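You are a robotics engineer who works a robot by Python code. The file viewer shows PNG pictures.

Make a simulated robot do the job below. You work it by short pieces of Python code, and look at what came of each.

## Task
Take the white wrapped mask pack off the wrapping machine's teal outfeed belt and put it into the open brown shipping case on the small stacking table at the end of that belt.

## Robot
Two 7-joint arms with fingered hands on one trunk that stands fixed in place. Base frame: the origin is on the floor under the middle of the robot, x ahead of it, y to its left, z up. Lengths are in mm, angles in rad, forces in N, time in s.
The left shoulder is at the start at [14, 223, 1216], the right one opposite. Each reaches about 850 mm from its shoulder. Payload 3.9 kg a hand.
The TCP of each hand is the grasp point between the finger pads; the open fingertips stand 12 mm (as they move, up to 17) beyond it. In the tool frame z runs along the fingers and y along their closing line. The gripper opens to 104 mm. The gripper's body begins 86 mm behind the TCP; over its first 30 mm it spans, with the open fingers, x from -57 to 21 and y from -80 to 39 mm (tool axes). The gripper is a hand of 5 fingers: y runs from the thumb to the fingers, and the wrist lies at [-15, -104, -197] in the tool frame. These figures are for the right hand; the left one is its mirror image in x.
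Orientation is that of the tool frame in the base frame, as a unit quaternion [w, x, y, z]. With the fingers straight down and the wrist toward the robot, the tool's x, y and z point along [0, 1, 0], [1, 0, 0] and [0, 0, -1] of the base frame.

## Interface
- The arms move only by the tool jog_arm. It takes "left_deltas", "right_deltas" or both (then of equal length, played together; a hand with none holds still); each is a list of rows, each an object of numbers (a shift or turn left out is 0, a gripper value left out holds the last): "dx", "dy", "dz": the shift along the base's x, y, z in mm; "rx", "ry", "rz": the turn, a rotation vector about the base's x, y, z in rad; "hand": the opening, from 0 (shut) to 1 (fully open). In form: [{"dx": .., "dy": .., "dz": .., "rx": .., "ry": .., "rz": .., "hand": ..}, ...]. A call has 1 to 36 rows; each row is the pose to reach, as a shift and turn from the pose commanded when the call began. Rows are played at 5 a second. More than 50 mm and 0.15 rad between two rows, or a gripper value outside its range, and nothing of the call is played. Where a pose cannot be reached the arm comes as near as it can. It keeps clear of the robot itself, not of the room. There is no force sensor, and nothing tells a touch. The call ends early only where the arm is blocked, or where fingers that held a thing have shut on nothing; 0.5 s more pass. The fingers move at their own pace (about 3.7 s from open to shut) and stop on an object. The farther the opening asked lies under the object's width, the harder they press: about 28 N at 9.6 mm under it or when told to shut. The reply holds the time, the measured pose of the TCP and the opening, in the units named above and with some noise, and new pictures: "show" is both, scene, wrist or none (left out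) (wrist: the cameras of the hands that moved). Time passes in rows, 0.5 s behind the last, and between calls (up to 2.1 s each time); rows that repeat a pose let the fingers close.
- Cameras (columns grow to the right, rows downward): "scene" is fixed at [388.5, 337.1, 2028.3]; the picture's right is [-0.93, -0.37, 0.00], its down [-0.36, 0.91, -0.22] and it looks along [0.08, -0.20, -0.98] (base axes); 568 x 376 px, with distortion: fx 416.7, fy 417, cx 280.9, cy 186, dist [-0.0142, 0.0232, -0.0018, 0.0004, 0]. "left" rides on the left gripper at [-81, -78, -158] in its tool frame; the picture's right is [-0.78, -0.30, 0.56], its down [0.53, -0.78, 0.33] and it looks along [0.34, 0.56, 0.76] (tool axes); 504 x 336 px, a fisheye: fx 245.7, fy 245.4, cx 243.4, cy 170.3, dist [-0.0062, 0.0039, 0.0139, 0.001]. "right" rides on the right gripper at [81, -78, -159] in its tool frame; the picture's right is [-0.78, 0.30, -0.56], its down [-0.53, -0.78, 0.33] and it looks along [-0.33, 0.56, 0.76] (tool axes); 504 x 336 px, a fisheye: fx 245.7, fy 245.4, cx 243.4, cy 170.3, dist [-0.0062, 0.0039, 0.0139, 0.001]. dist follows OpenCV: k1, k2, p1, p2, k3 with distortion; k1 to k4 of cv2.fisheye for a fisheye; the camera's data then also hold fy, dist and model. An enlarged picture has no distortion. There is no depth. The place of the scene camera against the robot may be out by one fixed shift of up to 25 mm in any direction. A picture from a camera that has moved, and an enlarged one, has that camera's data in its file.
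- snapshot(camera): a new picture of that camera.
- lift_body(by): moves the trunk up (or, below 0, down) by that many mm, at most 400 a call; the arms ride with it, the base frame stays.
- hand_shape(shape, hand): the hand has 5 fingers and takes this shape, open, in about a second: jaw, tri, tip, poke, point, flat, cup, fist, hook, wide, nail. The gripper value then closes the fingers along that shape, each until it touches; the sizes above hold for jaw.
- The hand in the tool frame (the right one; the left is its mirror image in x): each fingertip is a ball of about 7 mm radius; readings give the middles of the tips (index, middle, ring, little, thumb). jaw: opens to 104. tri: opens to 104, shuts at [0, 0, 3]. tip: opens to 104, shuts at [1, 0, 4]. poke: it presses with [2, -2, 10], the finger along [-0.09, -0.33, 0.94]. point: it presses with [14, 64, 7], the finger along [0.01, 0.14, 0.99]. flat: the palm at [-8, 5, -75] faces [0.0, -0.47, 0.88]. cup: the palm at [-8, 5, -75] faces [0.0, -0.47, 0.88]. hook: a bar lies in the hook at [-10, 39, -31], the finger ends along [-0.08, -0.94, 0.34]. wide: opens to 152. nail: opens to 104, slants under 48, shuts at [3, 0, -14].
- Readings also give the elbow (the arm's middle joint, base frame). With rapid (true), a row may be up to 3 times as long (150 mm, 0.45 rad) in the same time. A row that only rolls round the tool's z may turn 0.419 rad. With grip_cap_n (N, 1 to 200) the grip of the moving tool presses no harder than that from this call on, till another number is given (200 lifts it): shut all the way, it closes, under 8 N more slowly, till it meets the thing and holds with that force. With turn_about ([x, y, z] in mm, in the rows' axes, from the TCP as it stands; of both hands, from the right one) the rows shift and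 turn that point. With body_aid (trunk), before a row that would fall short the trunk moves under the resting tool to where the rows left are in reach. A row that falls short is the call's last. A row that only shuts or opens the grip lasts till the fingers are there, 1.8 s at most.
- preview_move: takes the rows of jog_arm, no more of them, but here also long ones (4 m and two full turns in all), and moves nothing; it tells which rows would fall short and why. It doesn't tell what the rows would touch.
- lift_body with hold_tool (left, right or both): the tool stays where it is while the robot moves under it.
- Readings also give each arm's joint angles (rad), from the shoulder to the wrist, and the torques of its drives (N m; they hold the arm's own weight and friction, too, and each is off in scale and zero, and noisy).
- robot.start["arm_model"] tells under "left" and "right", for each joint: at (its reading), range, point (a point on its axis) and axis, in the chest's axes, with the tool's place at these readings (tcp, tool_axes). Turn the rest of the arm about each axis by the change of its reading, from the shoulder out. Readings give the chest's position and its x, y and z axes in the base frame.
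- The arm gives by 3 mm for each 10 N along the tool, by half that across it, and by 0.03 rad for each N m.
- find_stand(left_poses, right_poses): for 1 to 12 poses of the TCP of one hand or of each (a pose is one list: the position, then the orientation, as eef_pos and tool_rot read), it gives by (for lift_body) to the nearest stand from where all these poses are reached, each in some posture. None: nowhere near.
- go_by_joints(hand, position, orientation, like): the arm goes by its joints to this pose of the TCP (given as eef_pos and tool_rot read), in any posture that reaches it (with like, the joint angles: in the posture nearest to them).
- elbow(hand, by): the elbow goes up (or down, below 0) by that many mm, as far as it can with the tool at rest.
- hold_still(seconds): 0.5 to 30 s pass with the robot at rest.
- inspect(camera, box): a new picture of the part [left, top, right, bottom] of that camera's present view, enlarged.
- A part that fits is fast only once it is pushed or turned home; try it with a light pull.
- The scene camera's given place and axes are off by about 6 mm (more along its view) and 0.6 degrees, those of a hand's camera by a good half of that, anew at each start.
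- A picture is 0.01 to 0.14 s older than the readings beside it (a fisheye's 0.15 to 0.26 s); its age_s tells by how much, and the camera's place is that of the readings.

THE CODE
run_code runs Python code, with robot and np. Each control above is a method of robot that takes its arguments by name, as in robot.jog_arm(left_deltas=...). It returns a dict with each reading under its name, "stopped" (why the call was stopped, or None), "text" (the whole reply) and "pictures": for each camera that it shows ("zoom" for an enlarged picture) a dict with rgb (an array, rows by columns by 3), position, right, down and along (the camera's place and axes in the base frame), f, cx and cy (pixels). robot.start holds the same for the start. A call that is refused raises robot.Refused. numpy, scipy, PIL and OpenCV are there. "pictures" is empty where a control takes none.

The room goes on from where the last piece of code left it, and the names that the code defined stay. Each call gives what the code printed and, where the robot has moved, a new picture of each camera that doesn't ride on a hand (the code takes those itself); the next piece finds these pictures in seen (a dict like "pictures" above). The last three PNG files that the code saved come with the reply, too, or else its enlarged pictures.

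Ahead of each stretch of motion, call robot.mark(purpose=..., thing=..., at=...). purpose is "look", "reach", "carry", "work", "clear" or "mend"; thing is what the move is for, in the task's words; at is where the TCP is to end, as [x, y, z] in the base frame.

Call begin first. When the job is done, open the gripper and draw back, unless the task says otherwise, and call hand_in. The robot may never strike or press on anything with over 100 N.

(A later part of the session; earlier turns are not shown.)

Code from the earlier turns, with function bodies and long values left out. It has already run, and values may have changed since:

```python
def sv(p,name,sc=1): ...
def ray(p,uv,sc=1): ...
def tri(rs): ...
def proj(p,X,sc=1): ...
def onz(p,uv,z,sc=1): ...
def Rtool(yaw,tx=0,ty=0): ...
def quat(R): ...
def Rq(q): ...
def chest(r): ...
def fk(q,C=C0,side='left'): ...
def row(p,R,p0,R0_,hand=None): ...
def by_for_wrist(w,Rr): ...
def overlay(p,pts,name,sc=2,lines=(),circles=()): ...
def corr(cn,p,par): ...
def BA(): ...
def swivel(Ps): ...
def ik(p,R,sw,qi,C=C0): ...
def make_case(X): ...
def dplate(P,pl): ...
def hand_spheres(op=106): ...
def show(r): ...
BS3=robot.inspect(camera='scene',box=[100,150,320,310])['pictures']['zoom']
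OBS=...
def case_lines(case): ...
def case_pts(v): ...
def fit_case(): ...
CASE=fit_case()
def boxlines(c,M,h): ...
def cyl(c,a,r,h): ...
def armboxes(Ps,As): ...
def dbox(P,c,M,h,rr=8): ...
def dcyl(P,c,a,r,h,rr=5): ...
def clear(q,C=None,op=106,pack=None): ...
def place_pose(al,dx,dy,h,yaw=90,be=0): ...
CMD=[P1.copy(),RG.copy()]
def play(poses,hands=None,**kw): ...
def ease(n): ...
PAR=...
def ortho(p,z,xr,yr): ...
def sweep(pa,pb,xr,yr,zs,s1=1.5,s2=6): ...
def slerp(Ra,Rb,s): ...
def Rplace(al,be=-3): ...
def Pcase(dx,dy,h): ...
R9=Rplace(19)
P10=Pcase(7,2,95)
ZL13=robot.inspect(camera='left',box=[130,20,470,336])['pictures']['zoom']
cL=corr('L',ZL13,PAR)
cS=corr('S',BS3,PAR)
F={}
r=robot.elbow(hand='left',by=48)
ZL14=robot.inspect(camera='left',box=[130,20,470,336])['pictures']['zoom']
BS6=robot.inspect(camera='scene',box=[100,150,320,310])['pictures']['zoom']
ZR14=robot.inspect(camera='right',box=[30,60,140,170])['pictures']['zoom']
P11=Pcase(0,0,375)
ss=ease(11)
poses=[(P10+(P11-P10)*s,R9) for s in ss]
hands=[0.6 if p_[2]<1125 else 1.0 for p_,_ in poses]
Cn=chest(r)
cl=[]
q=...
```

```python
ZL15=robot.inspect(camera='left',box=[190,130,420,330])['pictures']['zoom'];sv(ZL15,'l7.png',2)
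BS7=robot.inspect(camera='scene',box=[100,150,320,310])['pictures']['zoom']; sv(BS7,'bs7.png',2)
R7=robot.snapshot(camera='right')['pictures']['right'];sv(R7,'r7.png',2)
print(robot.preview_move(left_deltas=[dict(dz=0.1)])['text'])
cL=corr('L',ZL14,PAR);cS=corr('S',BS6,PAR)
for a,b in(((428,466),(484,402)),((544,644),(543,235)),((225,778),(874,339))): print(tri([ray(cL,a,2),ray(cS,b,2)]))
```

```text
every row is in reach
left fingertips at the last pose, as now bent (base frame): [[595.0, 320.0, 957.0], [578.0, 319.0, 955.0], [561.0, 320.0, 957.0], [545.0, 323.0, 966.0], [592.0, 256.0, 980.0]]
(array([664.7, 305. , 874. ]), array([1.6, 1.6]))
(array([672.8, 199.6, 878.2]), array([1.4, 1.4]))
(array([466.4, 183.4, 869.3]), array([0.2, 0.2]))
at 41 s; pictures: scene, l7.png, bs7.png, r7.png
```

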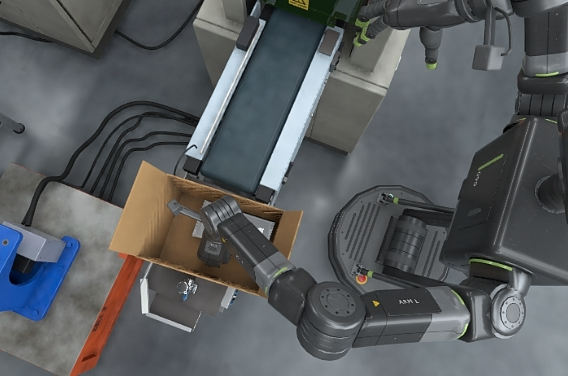

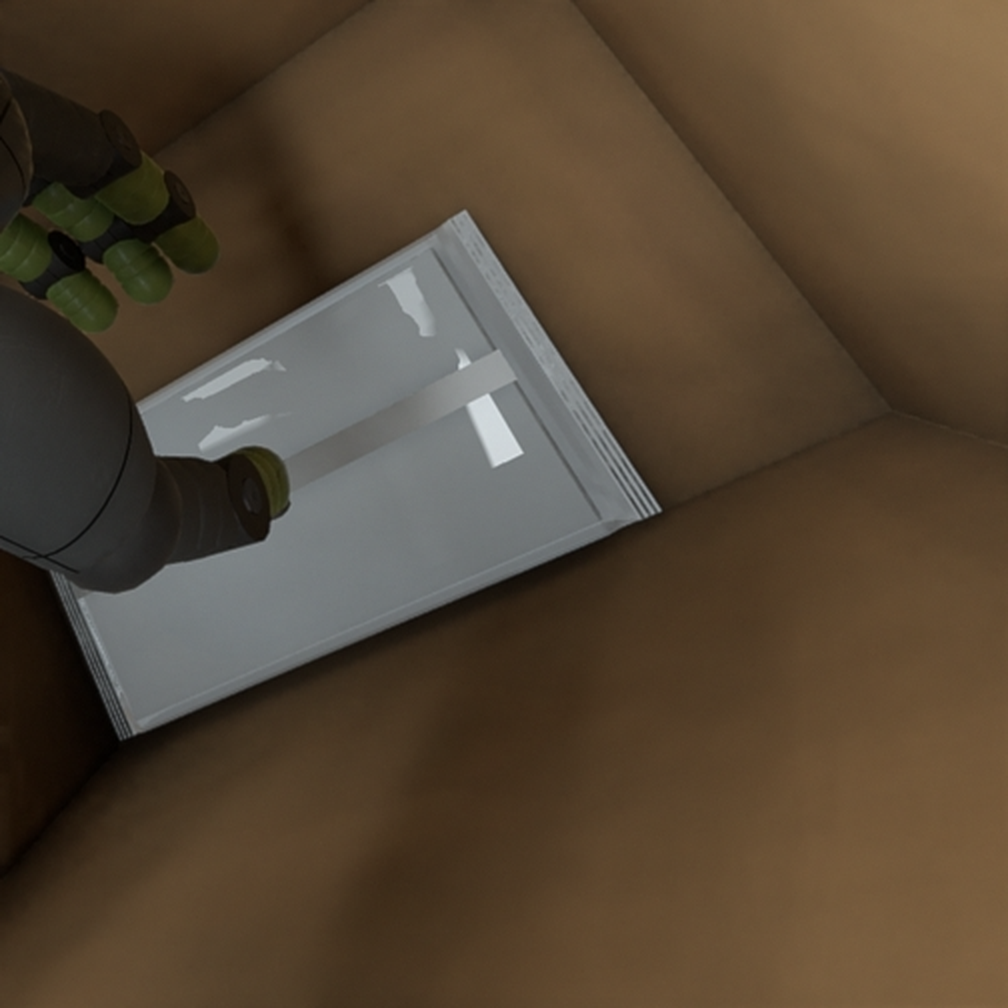

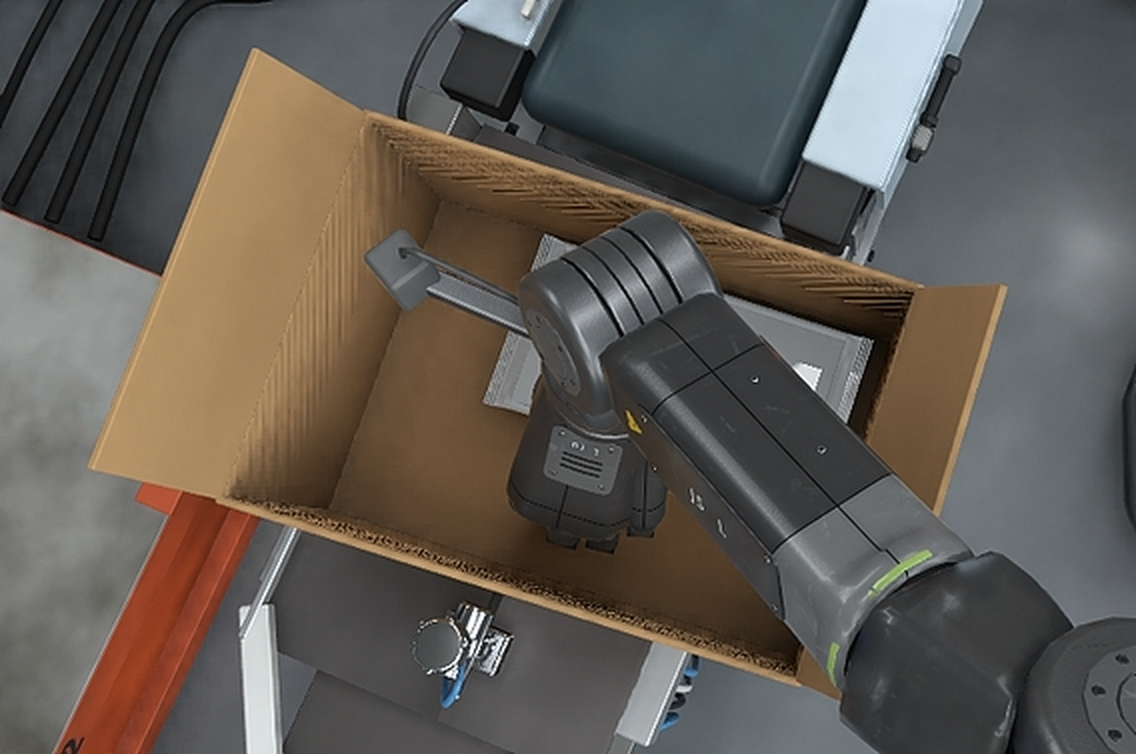

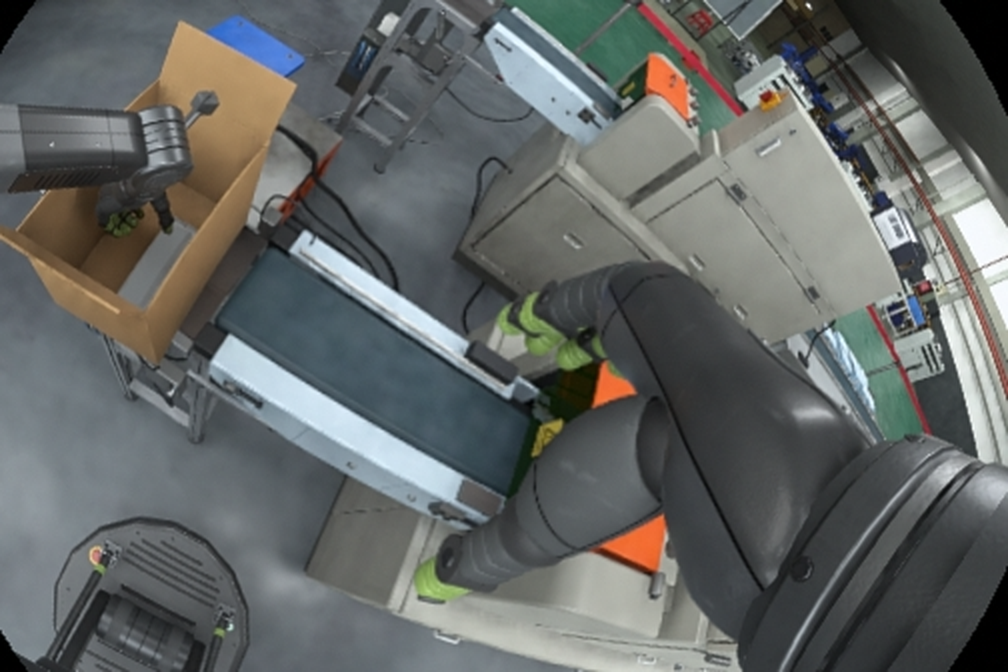

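```python
hands=[0.6 if p_[2]<1150 else 1.0 for p_,_ in poses];hands[0]=0.45
robot.mark(purpose='clear',thing='open brown shipping case',at=P11.round().tolist())
r=play(poses,hands=hands)
ZL15=robot.inspect(camera='left',box=[190,90,420,330])['pictures']['zoom'];sv(ZL15,'l7.png',2)
BS7=robot.inspect(camera='scene',box=[100,150,320,310])['pictures']['zoom']; sv(BS7,'bs7.png',2)
R7=robot.snapshot(camera='right')['pictures']['right'];sv(R7,'r7.png',2)
```

```text
stopped None t 44.1
  left_eef_pos [569.1, 288.1, 1248.2]
  left_tool_rot [0.058, -0.031, 0.984, -0.163]
  left_opening 151.7
  left_fingertips [[-6.2, 81.8, -13.7], [10.3, 83.1, -13.6], [29.2, 82.9, -16.8], [44.9, 76.3, -35.9], [0.6, -83.8, -16.0]]
  left_joint angles [2.251, 0.464, -2.061, 0.97, 1.803, -1.829, 2.007]
  left_joint torques [24.73, -2.61, 3.38, -2.32, -0.46, -0.05, 0.05]
  left_elbow [258.2, 355.1, 1394.7]
  chest position [-24.2, -0.5, 1215.7]
  trunk travel left (down, up) [-330.0, 61.0]
  right_eef_pos [365.9, -62.7, 1445.8]
  swivel 66.31686362960849 fk [ 567.7  285.9 1249.3] {'hand': (121, 'left'), 'cam': (263, 'fflap'), 'wrist': (283, 'nflap'), 'fore': (220, 'nflap'), 'elbow': (209, 'nflap')}
at 44 s; pictures: scene, l7.png, bs7.png, r7.png
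```

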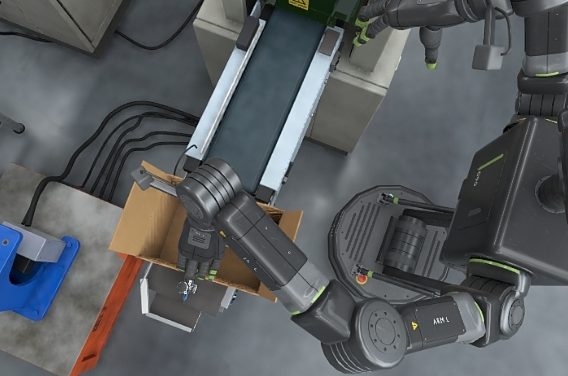

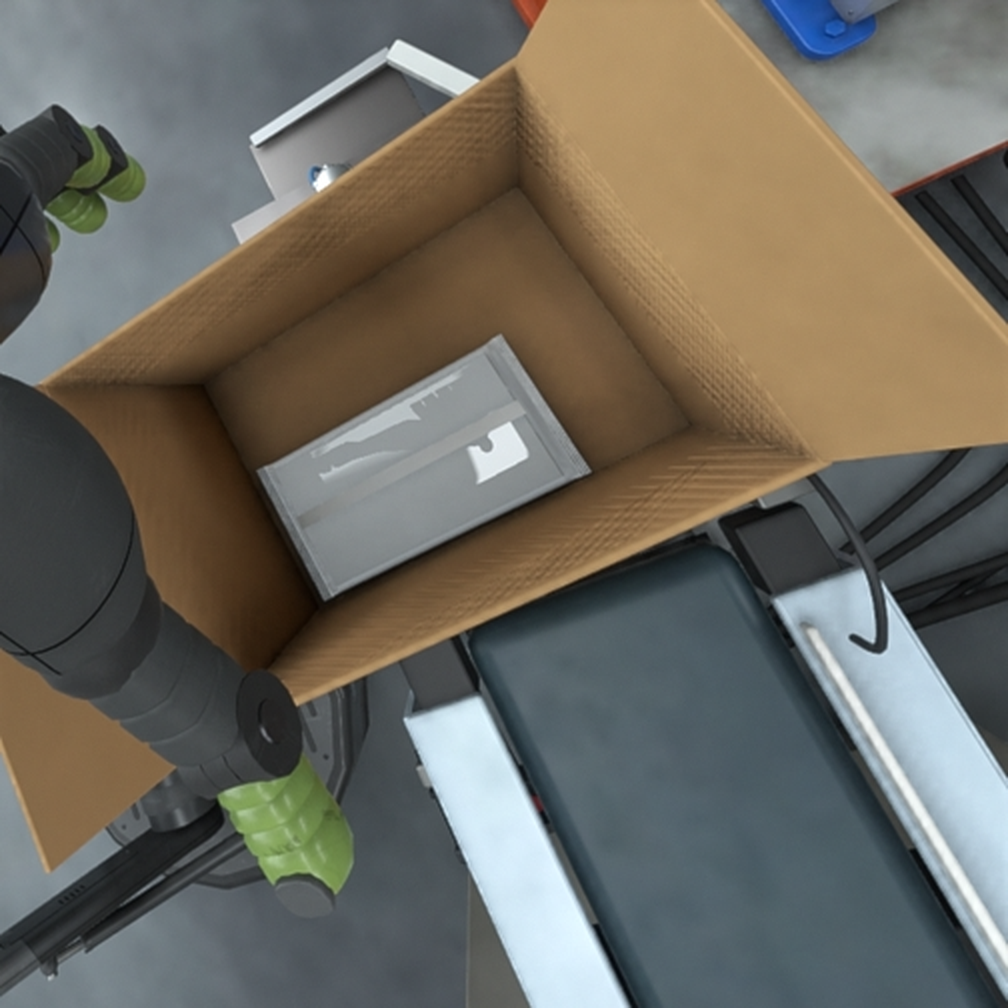

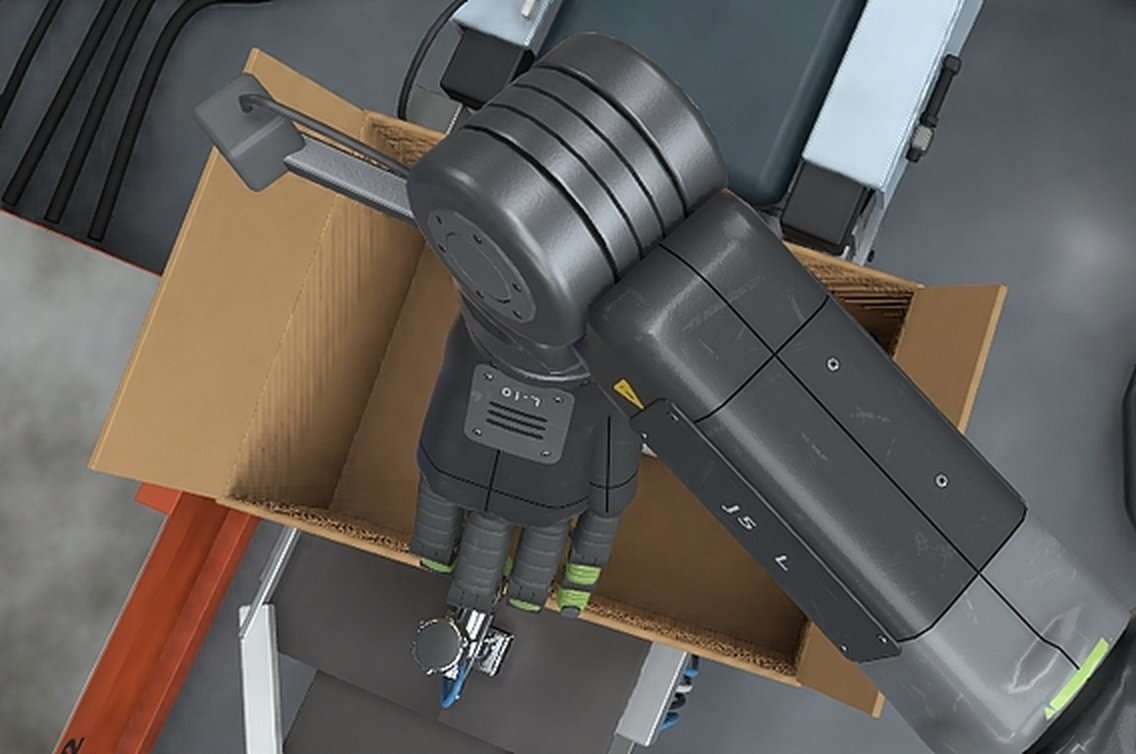

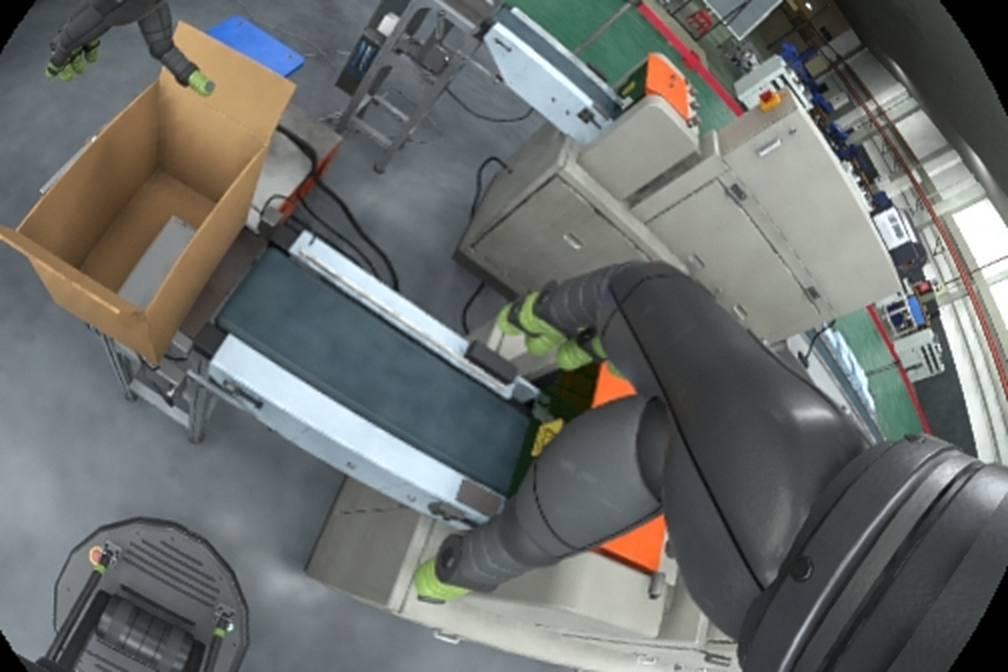

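Request:
hand_in()

```text
Handed in.
```

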